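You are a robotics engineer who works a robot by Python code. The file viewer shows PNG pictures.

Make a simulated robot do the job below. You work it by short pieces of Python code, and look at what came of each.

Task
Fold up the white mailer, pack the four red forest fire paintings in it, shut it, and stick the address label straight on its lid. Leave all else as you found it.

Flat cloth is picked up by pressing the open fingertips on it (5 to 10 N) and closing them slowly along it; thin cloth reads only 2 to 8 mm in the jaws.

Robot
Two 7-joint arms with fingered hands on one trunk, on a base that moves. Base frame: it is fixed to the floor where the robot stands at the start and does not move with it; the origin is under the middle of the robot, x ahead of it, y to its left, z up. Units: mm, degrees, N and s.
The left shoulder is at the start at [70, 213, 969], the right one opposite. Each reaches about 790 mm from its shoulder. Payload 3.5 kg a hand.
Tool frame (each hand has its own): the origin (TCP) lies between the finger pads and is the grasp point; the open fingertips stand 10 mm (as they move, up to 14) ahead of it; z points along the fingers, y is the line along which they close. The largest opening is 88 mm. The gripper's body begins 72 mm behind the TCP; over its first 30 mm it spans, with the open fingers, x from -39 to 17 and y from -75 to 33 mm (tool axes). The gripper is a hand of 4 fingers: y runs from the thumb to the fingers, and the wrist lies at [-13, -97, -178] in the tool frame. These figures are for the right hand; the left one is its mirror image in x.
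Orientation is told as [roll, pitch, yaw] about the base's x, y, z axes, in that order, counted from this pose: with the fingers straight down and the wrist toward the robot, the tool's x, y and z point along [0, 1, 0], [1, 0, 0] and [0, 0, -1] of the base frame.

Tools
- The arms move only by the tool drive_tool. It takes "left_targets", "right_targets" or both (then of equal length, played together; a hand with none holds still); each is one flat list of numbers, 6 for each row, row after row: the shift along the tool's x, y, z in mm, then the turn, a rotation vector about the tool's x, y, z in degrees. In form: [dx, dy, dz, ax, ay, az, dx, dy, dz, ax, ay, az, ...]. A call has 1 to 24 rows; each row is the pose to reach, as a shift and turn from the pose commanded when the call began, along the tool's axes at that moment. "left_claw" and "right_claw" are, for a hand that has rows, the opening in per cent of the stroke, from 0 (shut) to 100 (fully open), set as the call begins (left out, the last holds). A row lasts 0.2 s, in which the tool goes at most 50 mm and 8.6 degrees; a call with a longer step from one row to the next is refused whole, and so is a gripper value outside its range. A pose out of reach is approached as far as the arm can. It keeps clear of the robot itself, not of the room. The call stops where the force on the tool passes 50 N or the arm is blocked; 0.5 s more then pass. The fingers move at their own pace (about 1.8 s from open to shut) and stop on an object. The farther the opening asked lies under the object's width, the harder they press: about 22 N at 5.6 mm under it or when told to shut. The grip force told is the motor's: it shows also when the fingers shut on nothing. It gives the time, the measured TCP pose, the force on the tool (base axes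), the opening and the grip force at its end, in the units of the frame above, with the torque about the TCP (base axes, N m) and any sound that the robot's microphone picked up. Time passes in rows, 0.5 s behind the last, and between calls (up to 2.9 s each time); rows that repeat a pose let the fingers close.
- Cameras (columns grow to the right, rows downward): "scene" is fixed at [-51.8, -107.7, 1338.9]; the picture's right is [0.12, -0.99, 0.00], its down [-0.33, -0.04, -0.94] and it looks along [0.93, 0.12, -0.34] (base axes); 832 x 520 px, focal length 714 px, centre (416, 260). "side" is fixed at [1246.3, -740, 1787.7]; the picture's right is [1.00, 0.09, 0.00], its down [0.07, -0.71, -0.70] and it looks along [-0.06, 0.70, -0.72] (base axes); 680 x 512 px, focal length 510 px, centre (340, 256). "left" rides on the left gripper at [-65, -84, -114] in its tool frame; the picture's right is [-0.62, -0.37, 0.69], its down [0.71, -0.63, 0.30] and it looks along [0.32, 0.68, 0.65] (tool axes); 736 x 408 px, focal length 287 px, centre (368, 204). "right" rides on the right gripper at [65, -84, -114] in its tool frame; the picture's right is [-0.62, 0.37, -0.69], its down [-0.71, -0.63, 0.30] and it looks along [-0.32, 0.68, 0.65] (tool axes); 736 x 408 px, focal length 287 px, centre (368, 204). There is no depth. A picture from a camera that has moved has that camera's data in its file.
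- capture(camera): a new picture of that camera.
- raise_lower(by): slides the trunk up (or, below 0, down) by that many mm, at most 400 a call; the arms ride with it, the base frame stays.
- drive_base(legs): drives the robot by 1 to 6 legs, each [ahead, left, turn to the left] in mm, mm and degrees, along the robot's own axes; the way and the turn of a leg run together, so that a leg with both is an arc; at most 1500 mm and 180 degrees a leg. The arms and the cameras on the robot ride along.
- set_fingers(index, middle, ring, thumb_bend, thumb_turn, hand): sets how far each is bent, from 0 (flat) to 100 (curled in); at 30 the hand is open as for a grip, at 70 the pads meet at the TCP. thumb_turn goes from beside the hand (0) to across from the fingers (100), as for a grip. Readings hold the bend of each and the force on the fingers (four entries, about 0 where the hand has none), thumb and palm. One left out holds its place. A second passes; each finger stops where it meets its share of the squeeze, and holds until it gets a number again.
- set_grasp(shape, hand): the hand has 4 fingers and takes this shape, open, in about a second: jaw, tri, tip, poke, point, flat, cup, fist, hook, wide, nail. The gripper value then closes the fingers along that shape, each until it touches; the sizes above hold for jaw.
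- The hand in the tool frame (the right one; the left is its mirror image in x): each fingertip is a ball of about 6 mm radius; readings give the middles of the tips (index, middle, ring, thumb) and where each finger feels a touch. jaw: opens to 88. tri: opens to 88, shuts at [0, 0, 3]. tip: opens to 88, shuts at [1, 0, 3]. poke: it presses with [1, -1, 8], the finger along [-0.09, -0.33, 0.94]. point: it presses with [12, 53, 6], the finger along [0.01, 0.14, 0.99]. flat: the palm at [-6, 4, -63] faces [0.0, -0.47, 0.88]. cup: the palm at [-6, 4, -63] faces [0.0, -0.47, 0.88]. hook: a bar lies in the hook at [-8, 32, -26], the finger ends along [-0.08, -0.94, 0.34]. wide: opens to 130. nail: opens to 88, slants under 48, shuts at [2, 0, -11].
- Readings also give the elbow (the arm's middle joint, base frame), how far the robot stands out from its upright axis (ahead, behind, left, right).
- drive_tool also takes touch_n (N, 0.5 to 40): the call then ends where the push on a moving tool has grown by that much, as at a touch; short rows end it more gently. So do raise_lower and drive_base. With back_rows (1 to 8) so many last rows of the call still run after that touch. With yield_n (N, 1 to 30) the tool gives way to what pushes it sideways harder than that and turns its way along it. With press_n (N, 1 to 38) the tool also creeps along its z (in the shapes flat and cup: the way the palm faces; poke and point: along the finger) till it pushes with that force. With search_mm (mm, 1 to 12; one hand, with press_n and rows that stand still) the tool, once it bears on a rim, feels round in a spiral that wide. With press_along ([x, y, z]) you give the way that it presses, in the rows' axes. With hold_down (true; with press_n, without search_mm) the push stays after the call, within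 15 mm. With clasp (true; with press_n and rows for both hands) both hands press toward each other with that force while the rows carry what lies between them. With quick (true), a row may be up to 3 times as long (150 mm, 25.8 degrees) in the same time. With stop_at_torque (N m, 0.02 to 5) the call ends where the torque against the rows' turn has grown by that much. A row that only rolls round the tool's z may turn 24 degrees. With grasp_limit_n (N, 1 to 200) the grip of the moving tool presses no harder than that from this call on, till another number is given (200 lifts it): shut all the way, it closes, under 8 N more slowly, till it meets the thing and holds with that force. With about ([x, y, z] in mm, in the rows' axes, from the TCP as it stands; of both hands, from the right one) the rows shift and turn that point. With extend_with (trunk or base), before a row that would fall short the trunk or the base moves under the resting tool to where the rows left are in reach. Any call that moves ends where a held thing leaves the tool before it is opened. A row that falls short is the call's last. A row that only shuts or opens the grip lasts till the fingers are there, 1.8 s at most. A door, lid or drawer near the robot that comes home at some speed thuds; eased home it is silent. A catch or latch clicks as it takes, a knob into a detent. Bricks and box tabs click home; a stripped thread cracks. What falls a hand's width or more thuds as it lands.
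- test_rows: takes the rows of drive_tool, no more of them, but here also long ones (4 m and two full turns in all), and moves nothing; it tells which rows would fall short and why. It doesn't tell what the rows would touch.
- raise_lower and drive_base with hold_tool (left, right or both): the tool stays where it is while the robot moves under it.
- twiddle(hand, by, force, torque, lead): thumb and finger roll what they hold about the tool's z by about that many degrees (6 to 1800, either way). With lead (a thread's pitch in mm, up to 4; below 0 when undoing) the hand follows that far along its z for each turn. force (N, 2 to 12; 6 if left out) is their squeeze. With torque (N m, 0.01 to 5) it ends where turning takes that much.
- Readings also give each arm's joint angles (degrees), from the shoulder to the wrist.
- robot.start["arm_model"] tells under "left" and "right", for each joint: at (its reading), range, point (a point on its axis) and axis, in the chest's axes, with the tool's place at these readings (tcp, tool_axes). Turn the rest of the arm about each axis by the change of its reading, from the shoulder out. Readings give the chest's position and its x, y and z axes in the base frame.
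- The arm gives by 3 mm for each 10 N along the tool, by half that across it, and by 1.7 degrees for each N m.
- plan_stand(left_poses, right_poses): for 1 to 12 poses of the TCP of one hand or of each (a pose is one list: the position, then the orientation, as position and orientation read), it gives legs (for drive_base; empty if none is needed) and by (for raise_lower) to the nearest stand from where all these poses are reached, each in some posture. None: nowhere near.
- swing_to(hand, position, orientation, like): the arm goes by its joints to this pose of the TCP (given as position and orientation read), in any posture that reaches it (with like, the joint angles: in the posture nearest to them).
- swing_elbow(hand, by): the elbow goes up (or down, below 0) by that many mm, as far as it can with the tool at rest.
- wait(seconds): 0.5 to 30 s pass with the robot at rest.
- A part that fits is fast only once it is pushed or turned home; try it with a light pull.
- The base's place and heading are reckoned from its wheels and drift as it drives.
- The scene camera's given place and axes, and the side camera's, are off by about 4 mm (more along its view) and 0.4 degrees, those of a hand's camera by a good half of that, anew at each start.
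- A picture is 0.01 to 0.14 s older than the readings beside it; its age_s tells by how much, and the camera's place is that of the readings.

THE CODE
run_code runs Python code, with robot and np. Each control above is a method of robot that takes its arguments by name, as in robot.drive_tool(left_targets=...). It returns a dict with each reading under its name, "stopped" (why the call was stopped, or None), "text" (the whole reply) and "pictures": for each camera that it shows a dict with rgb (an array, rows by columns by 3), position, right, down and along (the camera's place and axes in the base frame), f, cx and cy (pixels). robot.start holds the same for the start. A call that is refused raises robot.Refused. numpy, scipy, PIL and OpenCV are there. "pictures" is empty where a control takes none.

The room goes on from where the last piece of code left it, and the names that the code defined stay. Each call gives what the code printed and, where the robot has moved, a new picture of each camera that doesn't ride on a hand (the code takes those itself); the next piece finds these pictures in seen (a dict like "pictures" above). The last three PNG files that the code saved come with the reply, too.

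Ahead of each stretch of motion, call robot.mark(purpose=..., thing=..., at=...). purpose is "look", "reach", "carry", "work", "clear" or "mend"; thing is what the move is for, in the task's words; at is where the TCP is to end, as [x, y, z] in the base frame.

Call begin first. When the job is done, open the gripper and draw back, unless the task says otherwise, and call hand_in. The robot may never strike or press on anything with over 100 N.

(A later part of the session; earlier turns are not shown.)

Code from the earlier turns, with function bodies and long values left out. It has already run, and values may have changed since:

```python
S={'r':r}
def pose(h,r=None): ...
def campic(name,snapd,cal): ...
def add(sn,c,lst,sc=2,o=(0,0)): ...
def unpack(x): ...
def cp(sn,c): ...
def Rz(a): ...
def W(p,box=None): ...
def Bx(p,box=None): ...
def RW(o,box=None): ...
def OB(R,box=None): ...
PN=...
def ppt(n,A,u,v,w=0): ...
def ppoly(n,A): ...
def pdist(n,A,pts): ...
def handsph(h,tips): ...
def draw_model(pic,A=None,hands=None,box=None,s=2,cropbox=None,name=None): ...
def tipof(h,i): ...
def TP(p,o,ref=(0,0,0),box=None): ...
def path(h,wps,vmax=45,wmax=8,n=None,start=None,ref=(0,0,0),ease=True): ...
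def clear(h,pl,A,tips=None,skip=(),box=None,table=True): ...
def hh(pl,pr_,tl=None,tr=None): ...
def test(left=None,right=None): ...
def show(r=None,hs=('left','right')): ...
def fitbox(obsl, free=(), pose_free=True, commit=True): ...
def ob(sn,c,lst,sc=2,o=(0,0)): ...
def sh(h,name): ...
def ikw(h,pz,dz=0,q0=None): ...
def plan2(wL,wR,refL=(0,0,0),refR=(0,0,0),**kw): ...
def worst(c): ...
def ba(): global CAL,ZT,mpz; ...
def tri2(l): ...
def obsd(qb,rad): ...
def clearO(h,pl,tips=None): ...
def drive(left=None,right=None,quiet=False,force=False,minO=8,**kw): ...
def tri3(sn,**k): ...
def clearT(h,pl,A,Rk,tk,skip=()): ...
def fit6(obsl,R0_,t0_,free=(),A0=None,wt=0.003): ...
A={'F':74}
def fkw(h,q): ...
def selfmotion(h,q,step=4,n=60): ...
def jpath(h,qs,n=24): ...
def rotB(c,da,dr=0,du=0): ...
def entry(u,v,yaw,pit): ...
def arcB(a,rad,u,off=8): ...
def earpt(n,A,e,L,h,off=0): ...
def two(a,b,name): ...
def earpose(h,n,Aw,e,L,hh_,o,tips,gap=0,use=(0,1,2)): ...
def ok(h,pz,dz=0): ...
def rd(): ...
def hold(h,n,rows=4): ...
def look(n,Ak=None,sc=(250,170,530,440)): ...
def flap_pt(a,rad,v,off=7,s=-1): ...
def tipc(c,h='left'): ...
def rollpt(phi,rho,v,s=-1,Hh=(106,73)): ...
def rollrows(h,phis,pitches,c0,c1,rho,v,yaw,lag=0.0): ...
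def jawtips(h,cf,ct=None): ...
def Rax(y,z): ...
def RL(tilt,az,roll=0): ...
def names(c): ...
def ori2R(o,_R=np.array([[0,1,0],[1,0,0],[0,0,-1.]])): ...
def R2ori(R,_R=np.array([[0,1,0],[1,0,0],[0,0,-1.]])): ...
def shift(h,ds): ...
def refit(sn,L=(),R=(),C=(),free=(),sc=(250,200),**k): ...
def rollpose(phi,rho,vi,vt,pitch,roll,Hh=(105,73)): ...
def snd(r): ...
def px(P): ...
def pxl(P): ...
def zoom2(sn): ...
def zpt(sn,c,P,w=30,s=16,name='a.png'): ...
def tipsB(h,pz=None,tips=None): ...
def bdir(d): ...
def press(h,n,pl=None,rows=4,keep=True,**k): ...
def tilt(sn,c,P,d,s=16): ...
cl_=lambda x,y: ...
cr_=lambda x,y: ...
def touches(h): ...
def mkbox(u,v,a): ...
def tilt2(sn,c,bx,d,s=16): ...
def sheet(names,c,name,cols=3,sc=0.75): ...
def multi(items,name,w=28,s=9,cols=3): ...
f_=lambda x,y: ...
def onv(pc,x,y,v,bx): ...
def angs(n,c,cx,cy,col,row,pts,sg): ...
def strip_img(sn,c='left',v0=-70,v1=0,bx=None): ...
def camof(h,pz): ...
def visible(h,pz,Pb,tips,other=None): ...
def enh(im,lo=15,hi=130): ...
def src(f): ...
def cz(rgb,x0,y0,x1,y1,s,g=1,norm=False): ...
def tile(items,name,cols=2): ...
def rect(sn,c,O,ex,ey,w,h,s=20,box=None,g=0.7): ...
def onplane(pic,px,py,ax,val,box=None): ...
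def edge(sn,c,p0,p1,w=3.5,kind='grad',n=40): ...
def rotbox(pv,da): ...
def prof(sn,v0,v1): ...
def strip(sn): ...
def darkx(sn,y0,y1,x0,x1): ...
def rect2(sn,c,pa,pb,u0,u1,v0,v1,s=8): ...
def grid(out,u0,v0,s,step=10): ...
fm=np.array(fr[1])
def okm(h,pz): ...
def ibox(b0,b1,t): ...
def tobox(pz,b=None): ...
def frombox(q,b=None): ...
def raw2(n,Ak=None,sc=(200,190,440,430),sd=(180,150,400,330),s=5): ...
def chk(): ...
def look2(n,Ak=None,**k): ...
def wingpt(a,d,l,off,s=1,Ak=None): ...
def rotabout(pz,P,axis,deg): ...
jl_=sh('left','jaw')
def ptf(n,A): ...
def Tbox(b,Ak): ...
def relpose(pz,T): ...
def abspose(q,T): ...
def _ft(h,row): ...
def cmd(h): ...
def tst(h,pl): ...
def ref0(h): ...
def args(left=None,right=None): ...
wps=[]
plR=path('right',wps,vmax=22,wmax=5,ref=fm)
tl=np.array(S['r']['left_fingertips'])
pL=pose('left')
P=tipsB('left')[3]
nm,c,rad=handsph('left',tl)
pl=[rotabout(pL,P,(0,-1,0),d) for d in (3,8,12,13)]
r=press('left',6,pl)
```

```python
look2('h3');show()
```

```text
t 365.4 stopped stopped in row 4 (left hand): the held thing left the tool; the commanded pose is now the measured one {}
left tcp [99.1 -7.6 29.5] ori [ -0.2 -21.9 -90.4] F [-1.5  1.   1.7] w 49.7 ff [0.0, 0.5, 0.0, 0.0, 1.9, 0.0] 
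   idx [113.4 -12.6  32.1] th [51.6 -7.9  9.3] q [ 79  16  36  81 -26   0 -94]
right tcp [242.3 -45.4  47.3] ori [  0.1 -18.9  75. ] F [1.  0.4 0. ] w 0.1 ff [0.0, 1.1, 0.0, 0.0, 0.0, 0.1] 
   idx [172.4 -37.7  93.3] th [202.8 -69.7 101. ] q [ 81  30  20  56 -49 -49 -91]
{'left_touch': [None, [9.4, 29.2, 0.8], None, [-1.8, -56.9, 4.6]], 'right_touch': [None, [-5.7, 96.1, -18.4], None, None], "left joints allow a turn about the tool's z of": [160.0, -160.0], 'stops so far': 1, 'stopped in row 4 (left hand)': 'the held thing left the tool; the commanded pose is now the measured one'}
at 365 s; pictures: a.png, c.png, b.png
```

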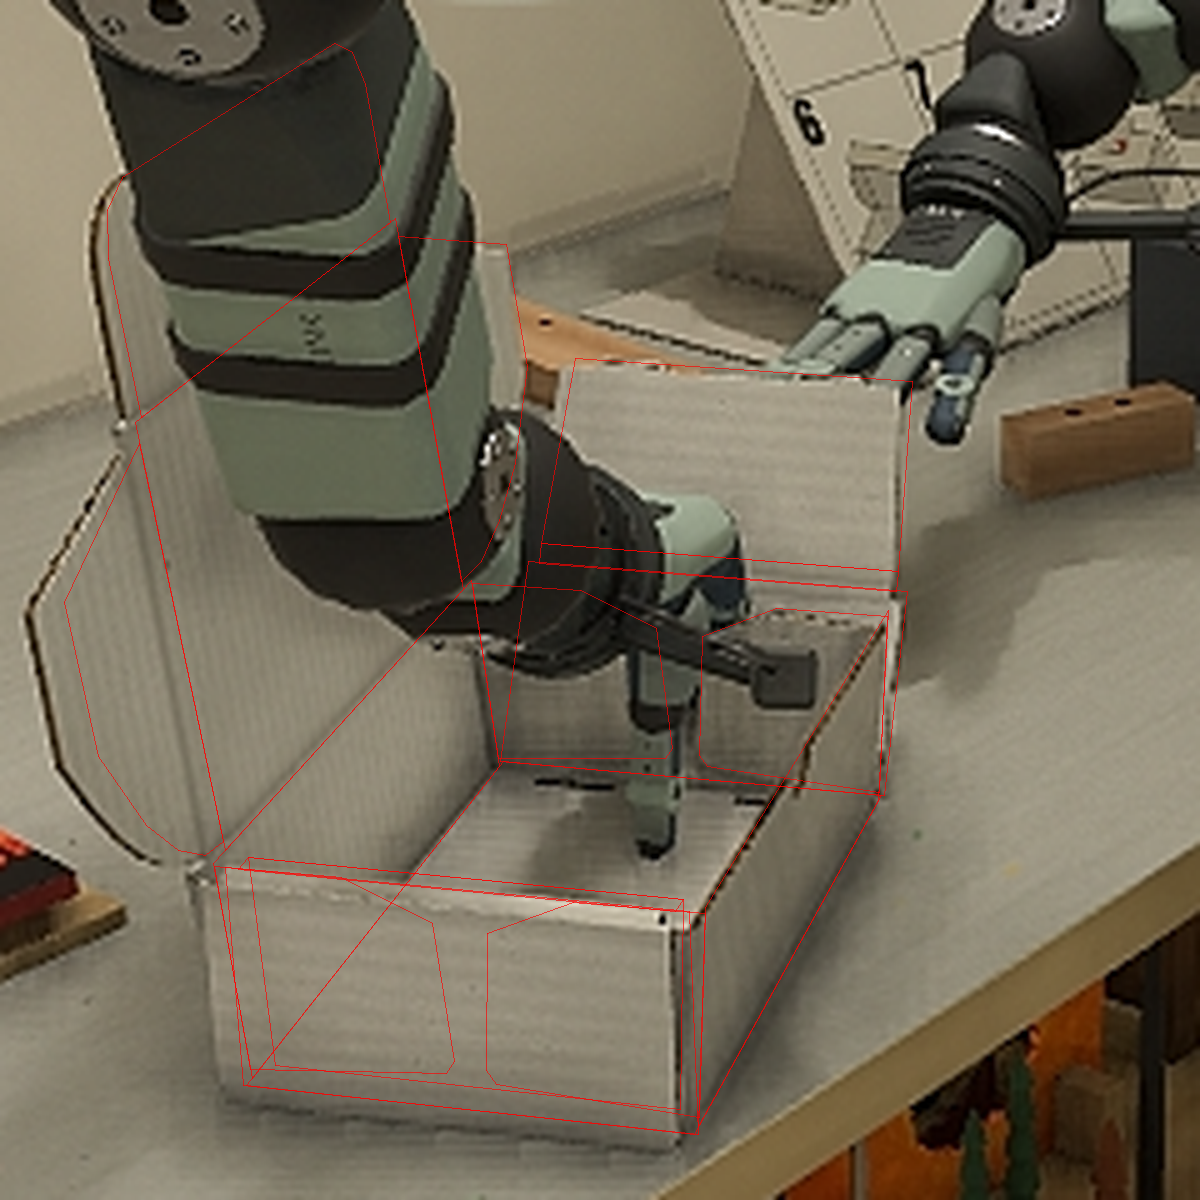

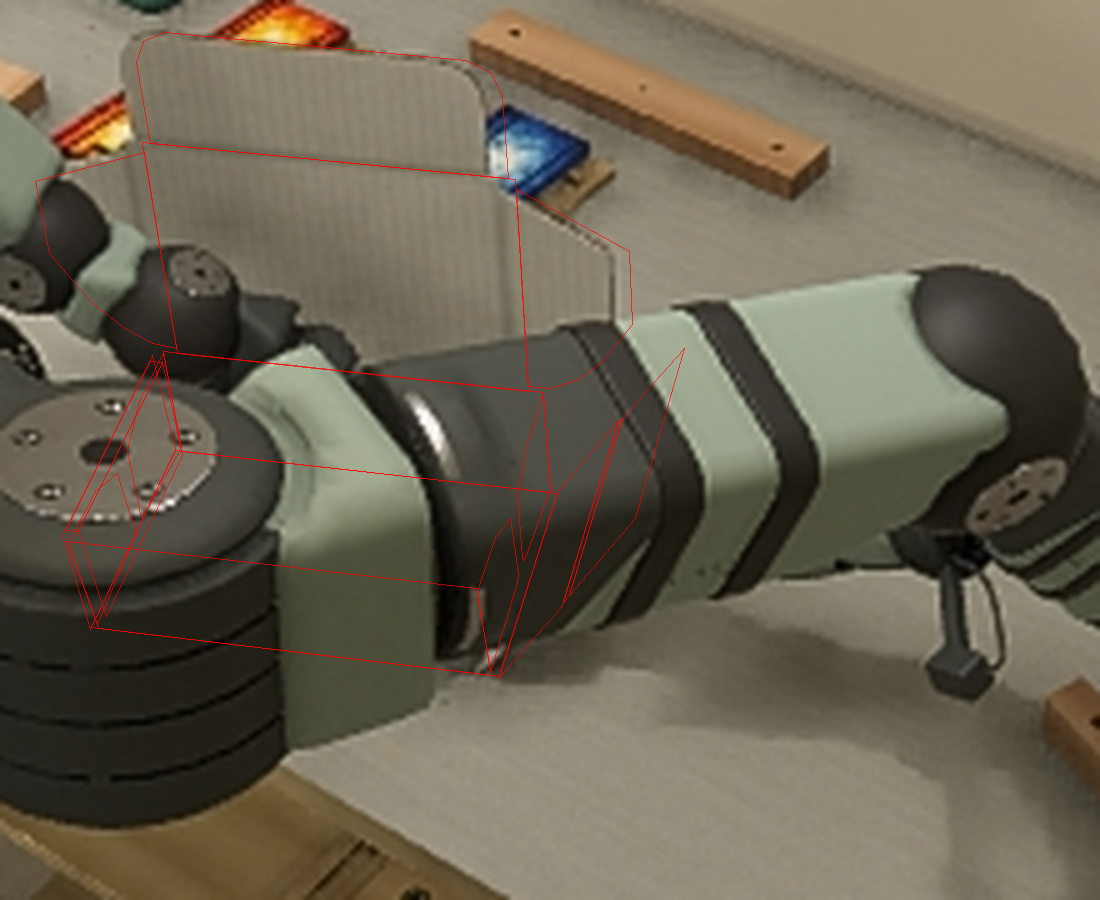

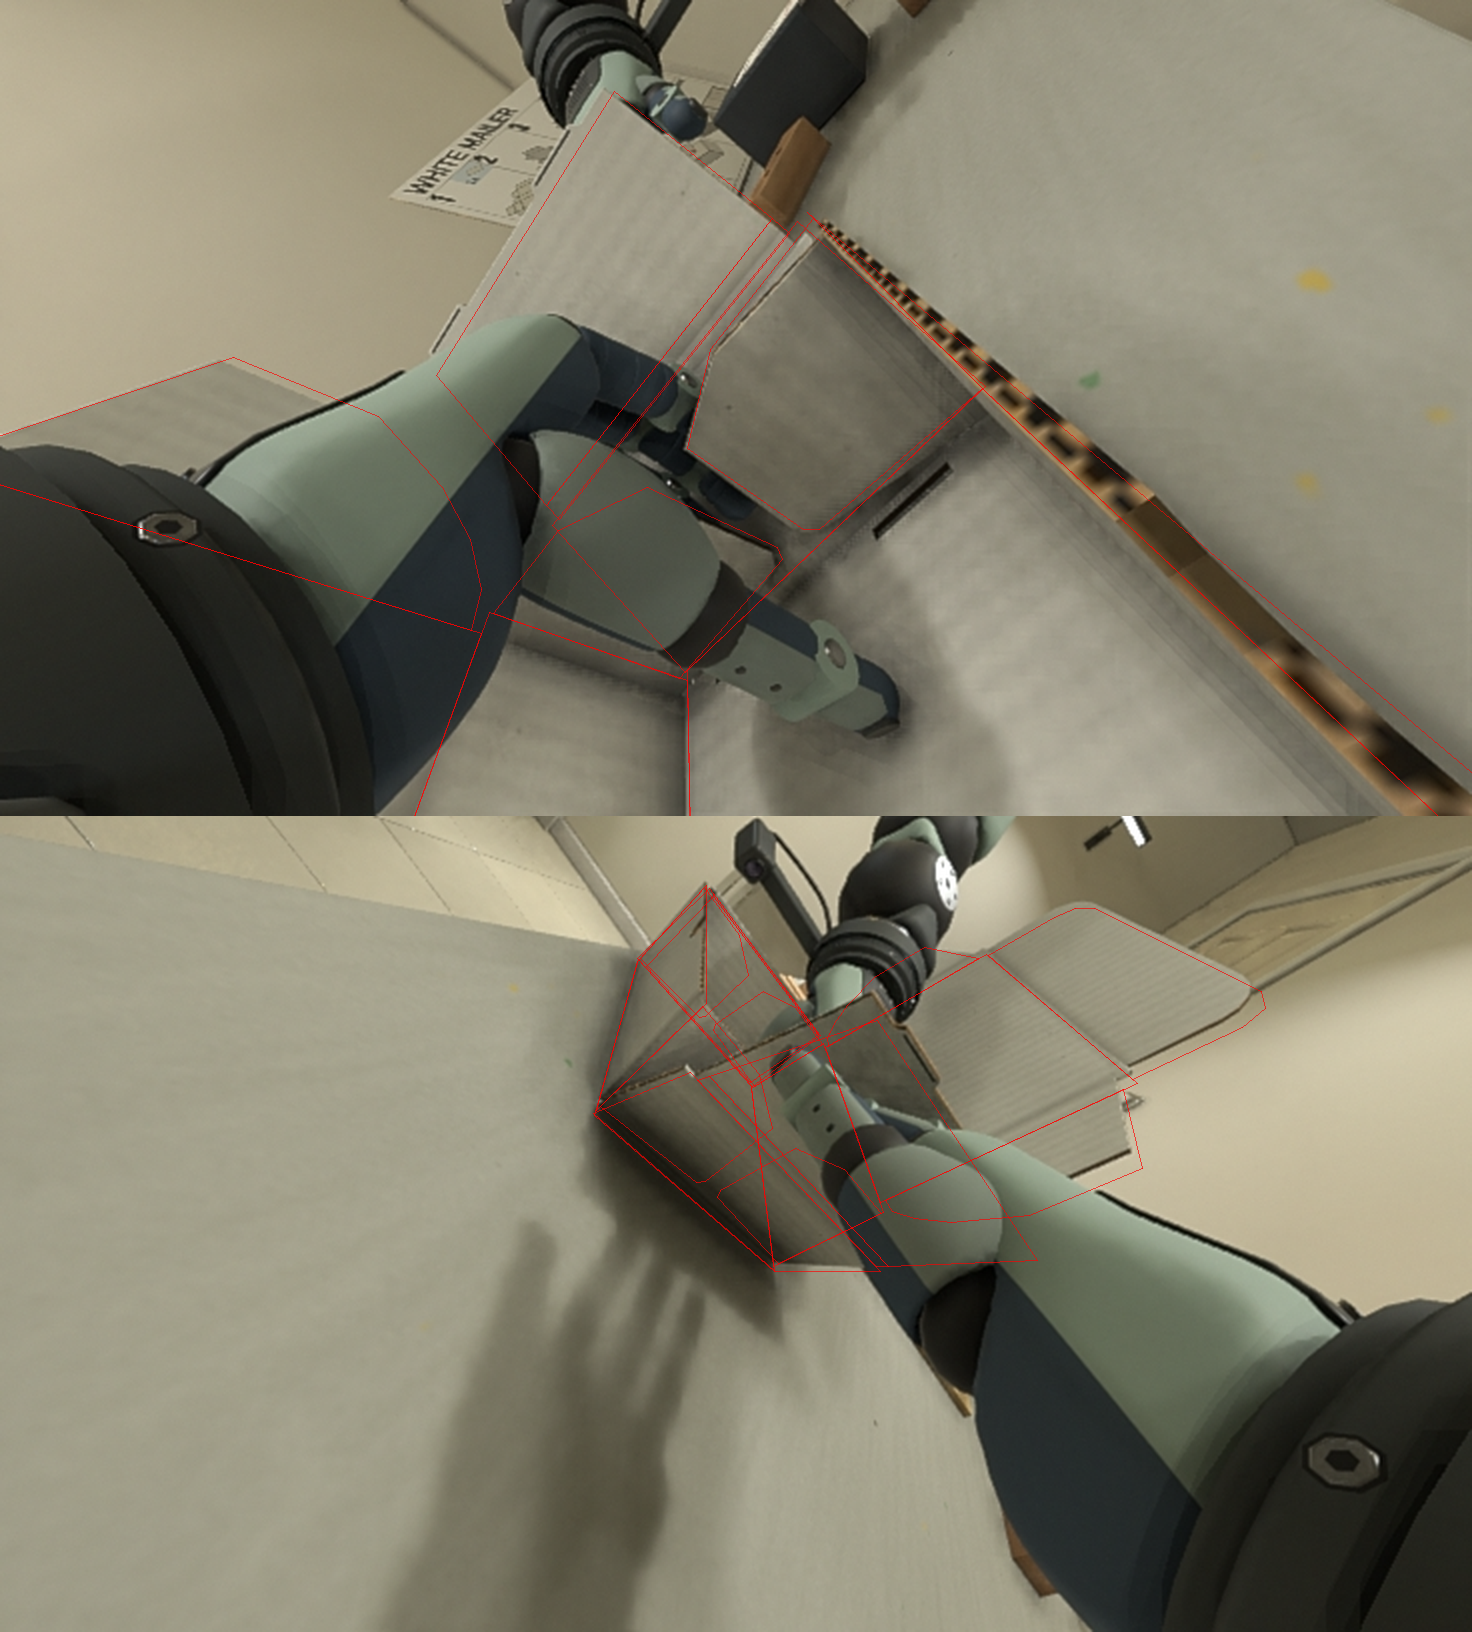

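```python
o=ob('h3','scene',[('wl',-158,238,29,612),('lid',-97,266,122,428),('base',-109,-67,682,1146),('ir',252.3,-61,903,388),('ir',252.3,61,563,366),('or',179,-68,904,600)],5,(200,190))
o+=ob('h3','side',[('tuck',93,266,490,177),('wr',158,238,613,250)],5,(180,150))
o+=ob('h3','left',[('base',102,-22,876,534),('base',102,-49,950,467),('ir',252.3,-61,611,92),('F',105,-137,823,227)],2)
o+=ob('h3','right',[('base',109,-67,609,1099-816),('base',109,67,773,1263-816),('ir',252.3,-61,875,993-816),('or',179,-68,688,1068-816)],2)
fitbox(o,free=('or','ir','wl','wr','B'))
raw2('h3',A);two(draw_model(cp('h3','left'),A,s=2),draw_model(cp('h3','right'),A,s=2),'b.png');show()
print(tipsB('left'),tipsB('right'))
```

```text
box in BOX0 [-194.1   13.     0. ] 21.08 {'or': np.float64(54.7), 'ir': np.float64(10.0), 'wl': np.float64(-2.4), 'wr': np.float64(10.9), 'B': np.float64(85.1)} res [ 0.   0.3 -0.   0.6 -1.1  0.1 -0.1  0.2  0.2 -0.3 -0.4  0.5  0.5  0.2  0.2  0.2  1.3 -0.   1.4 -0.2 -2.9 -2.4 -6.5 -0.1 -4.2  3.   1.2 -0.9 -1.1
  2.9  0.2  0.2]
t 365.4 stopped stopped in row 4 (left hand): the held thing left the tool; the commanded pose is now the measured one {}
left tcp [107.5  -8.4  29.5] ori [ -0.2 -21.9 -89.9] F [-1.5  1.   1.7] w 49.7 ff [0.0, 0.5, 0.0, 0.0, 1.9, 0.0] 
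   idx [121.8 -13.3  32.1] th [60.  -9.   9.3] q [ 79  16  36  81 -26   0 -94]
right tcp [251.  -45.   47.3] ori [  0.1 -18.9  75.5] F [1.  0.4 0. ] w 0.1 ff [0.0, 1.1, 0.0, 0.0, 0.0, 0.1] 
   idx [181.  -37.9  93.3] th [211.6 -69.7 101. ] q [ 81  30  20  56 -49 -49 -91]
{'left_touch': [None, [9.4, 29.2, 0.8], None, [-1.8, -56.9, 4.6]], 'right_touch': [None, [-5.7, 96.1, -18.4], None, None], "left joints allow a turn about the tool's z of": [160.0, -160.0], 'stops so far': 1, 'stopped in row 4 (left hand)': 'the held thing left the tool; the commanded pose is now the measured one'}
[[121.8 -13.3  32.1]
 [120.6   0.6  31.1]
 [120.7  14.   34.3]
 [ 60.   -9.    9.3]] [[181.  -37.9  93.3]
 [176.6 -17.3  95.9]
 [188.7  -0.8  93.5]
 [211.6 -69.7 101. ]]
at 365 s; pictures: a.png, c.png, b.png
```

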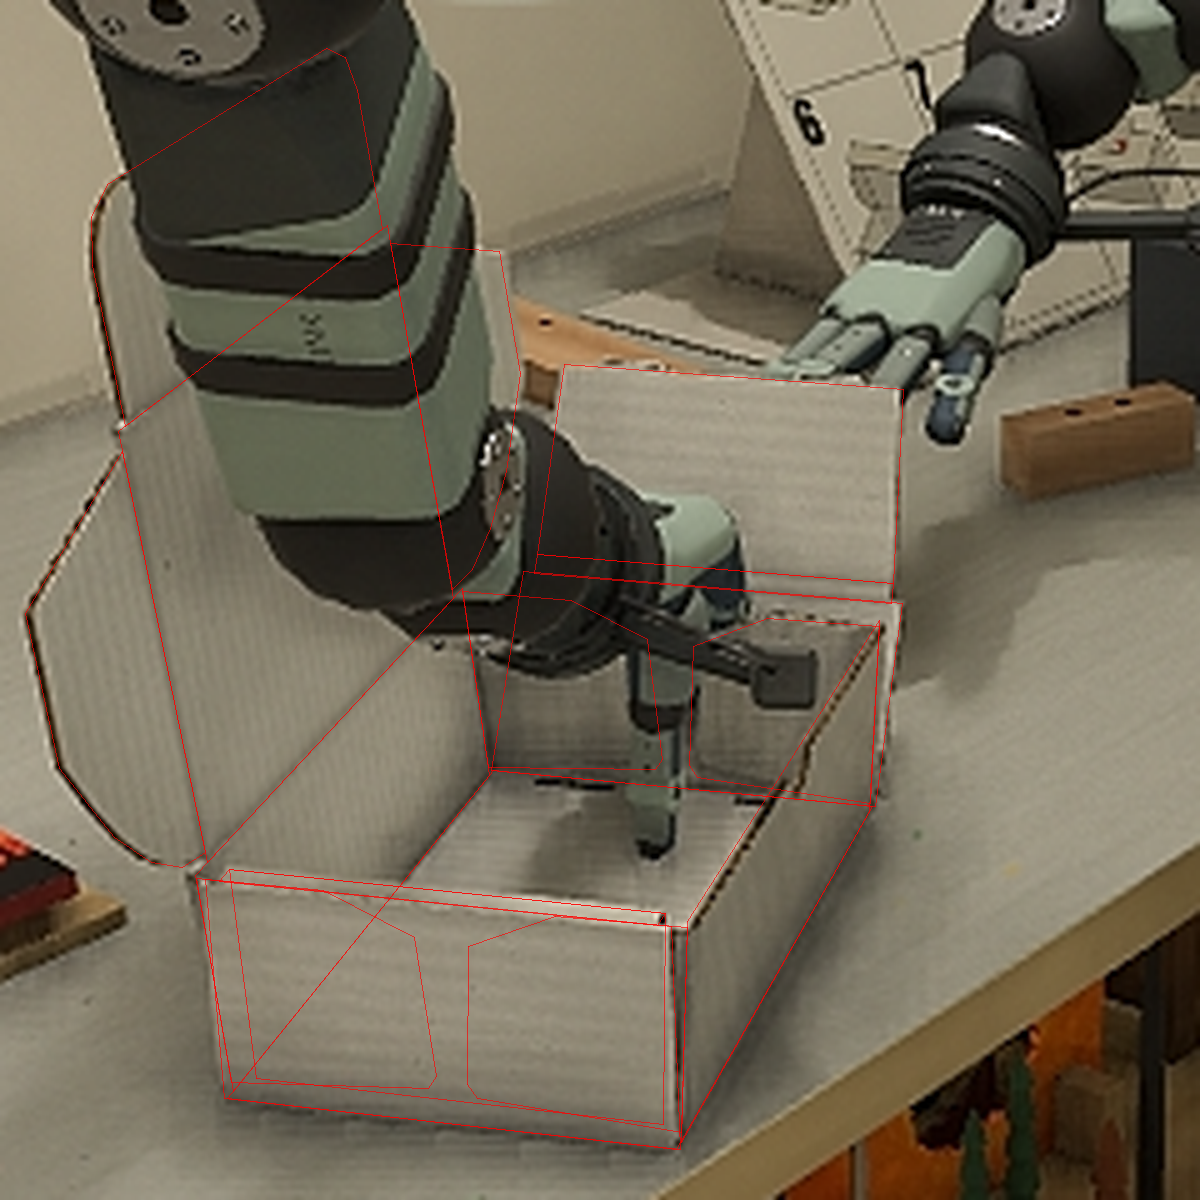

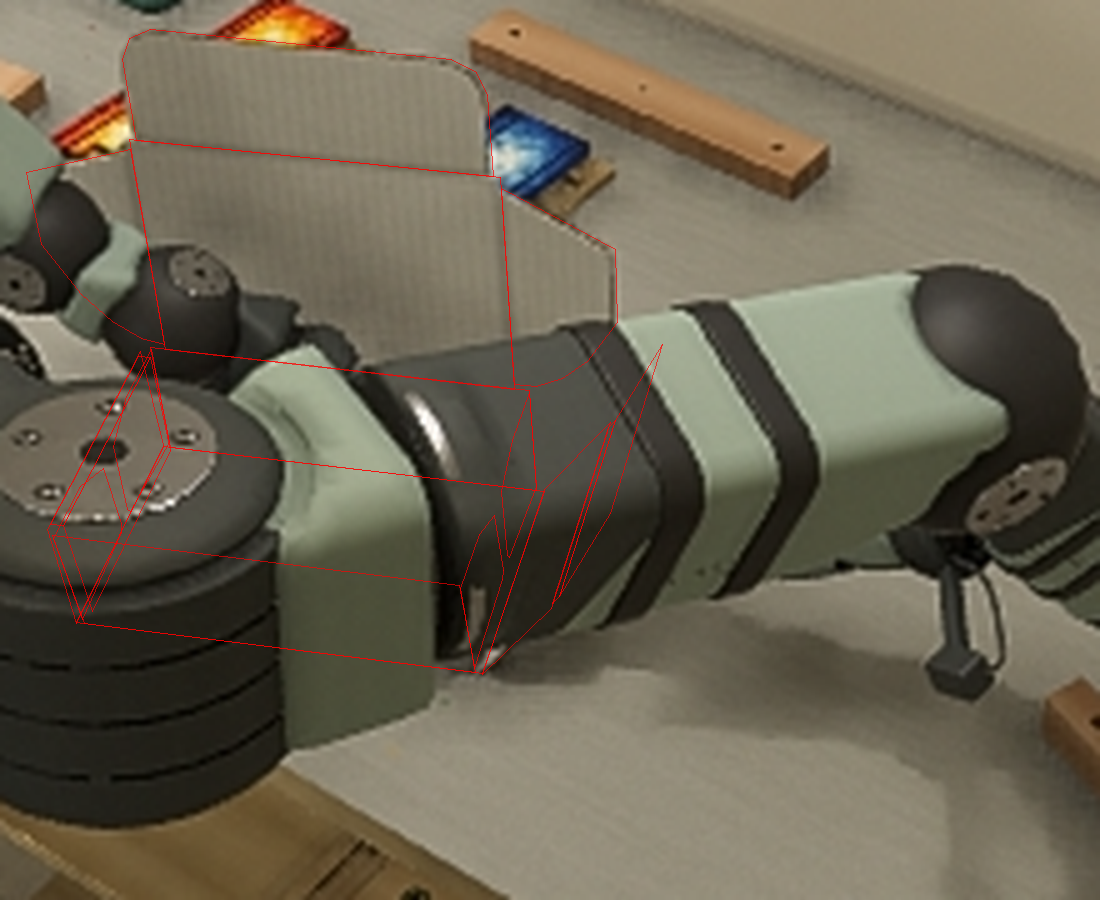

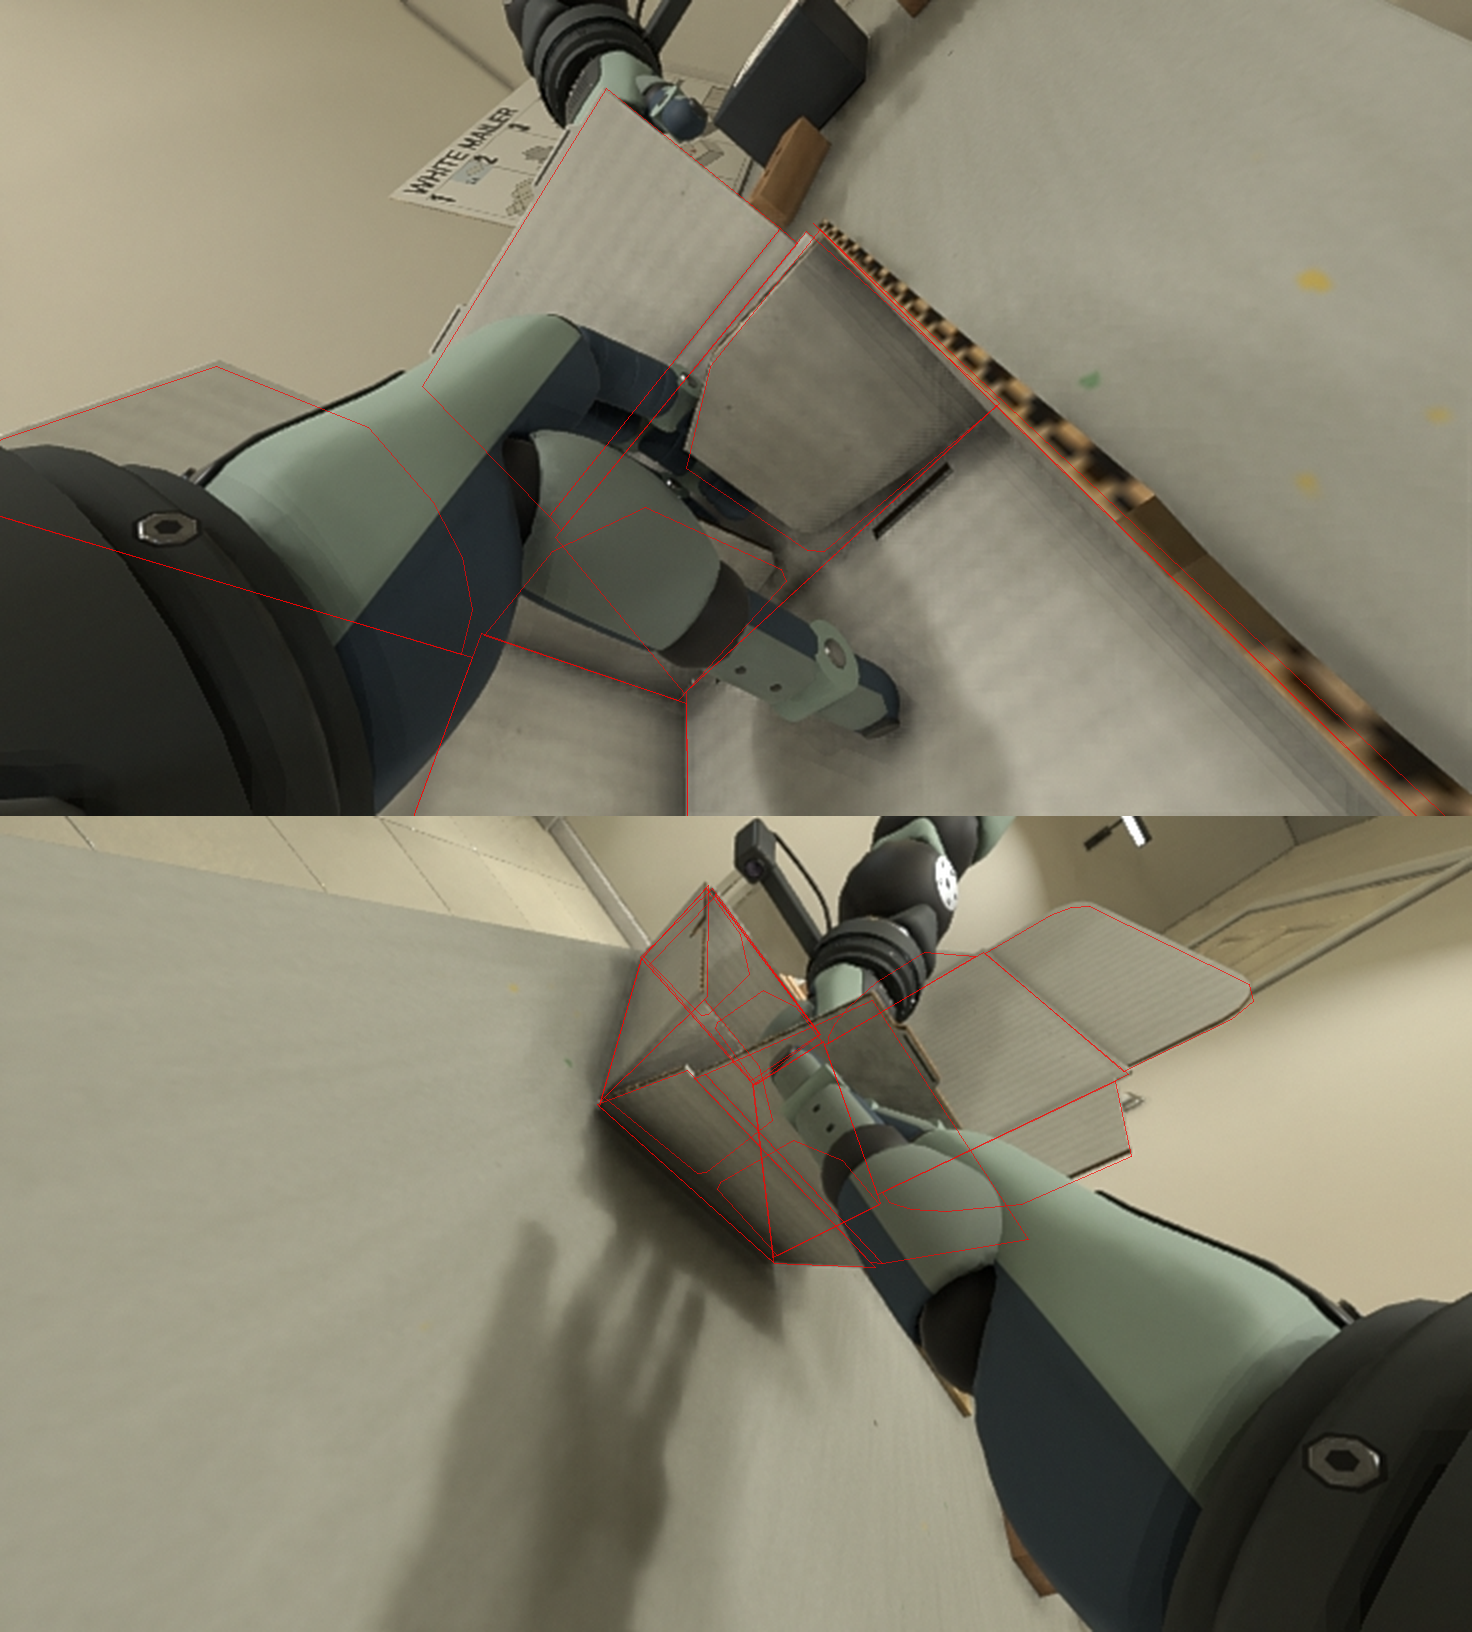

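```python
A['eFr']=A['eBr']=83
pR=pose('right');mid=tipsB('right')[1]
tgt=flap_pt(49,114,-17,8,1);print(tgt,mid)
plR=shift('right',[(tgt-mid)*f for f in (.4,.9,1,1,1,1,1)])
plL=shift('left',[(0,0,0),(0,0,0),(1.5,0,1),(4,0,8),(5,0,25),(0,2,45),(-18,4,62)])
Ak=dict(A);Ak['or']=46;Ak['ir']=3;Ak['eFr']=Ak['eBr']=79
print(clear('left',plL,Ak));print(hh(plL,plR));print(tst('left',plL),tst('right',plR))
hL=TP((-37,10,13),(0,0,-90))
w=[TP((45,2,100),(0,-15,-90)),TP((-15,8,85),(0,-6,-90)),TP((-35,10,45),(0,0,-90)),hL]
pl2=path('left',w,start=plL[-1],vmax=35)
print(len(pl2),clear('left',pl2,Ak,jl_));print(ok('left',hL),tipsB('left',hL,jl_))
```

```text
[189.8 -17.   81.8] [176.6 -17.3  95.9]
[(-2, 'ringT', 'eBr'), (-2, 'ringT', 'eBr'), (-1, 'ringT', 'eBr'), (2, 'ringT', 'eBr'), (2, 'ringT', 'eBr'), (12, 'ringT', 'eBr'), (27, 'ringT', 'eBr')]
[(50, 'idx', 'midT'), (54, 'idx', 'midT'), (53, 'idx', 'midT'), (50, 'idx', 'midT'), (49, 'idx', 'midT'), (54, 'idx', 'midT'), (75, 'idx', 'midT')]
every row is in reach every row is in reach
7 [(34, 'ring0', 'lid'), (31, 'ring0', 'lid'), (28, 'ring0', 'lid'), (25, 'ring0', 'lid'), (13, 'th', 'tl'), (8, 'thT', 'il'), (2, 'midT', 'base')]
([94, 21, 21, 94, -15, 0, -91], 0, 44) [[ 12.    5.4  11.2]
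 [ 12.7  18.6   9.5]
 [ 12.8  33.2  13. ]
 [-87.7   9.4  11.6]]
at 365 s; pictures: scene, side
```

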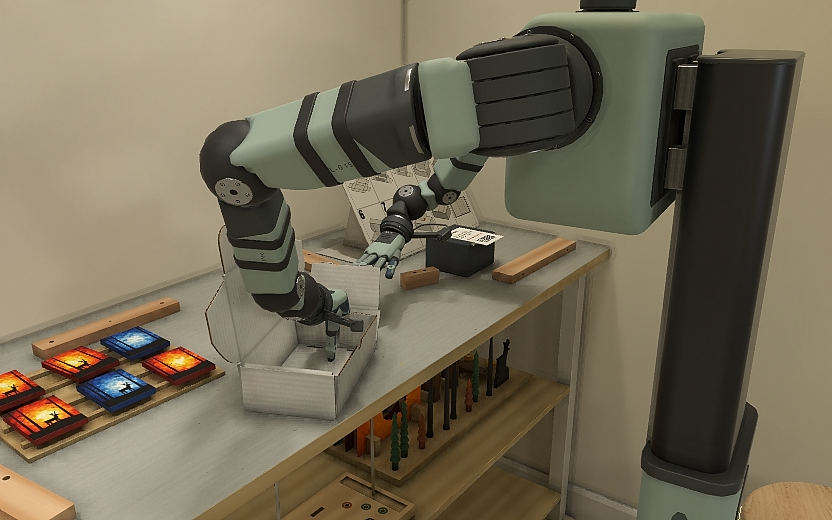

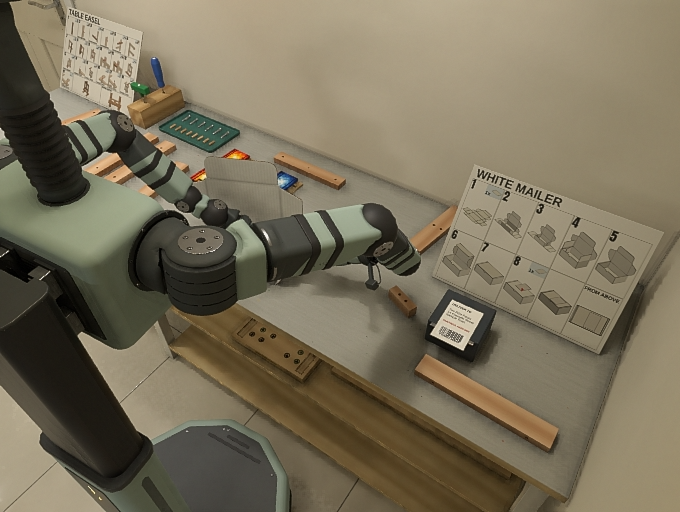

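```python
tgt=flap_pt(46.5,114,-17,8,1)
plR=shift('right',[(tgt-mid)*f for f in (.4,.9,1,1,1,1,1)])
robot.mark(purpose='clear',thing='white mailer: right ears',at=plL[-1][0].tolist())
r=drive(left=plL,right=plR)
if r['stopped'] and 'held thing' in r['stopped']:
    k=int(np.argmin([np.linalg.norm(p-pose('left')[0]) for p,R in plL]));k=max(k+1,3)
    if k<len(plL): r=drive(left=plL[k:],right=plR[k:])
A.update({'or':46,'ir':3,'eFr':79,'eBr':79})
look2('h4')
```

```text
t 366.3 stopped stopped in row 3 (left hand): the held thing left the tool; the commanded pose is now the measured one {}
left tcp [107.2  -8.1  30. ] ori [ -0.2 -21.9 -89.9] F [-0.6  0.7  0.6] w 49.6 ff [0.1, 0.0, 0.1, 0.1, 0.9, 0.0] 
   idx [121.6 -13.   32.6] th [59.7 -8.8  9.8] q [ 79  16  36  81 -26   0 -94]
right tcp [255.5 -44.   41.1] ori [  0.1 -18.8  75.5] F [ 1.2 -0.5 -0.2] w 0.1 ff [0.0, 0.9, 0.0, 0.0, 0.0, 0.0] 
   idx [185.4 -36.8  87. ] th [216.  -68.6  94.7] q [ 78  30  22  52 -49 -51 -90]
{'left_touch': [None, None, None, [-1.2, -57.8, 6.0]], 'right_touch': [None, [-5.5, 95.7, -16.3], None, None], "left joints allow a turn about the tool's z of": [160.0, -160.0], "right joints allow a turn about the tool's z of": [220.0, -130.0], 'stops so far': 1, 'stopped in row 3 (left hand)': 'the held thing left the tool; the commanded pose is now the measured one'}
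t 368.2 stopped None {}
left tcp [88.7 -5.3 91.1] ori [ -0.3 -22.  -89.9] F [ 0.6 -0.3  0.8] w 48.9 ff [0.0, 0.1, 0.0, 0.0, 0.0, 0.0] 
   idx [102.5 -10.1  93.8] th [43.2 -5.5 71.2] q [ 90  22  35  95 -24   2 -93]
right tcp [266.9 -46.6  31.6] ori [  0.  -18.9  75.5] F [ 0.1  0.  -1. ] w 0.1 ff [0.0, 0.2, 0.1, 0.0, 0.1, 0.0] 
   idx [196.9 -39.5  77.6] th [227.5 -71.3  85.2] q [ 74  31  26  46 -49 -55 -90]
{"left joints allow a turn about the tool's z of": [140.0, -100.0], "right joints allow a turn about the tool's z of": [220.0, -130.0], 'stops so far': 1}
at 368 s; pictures: scene, side, a.png, c.png, b.png
```

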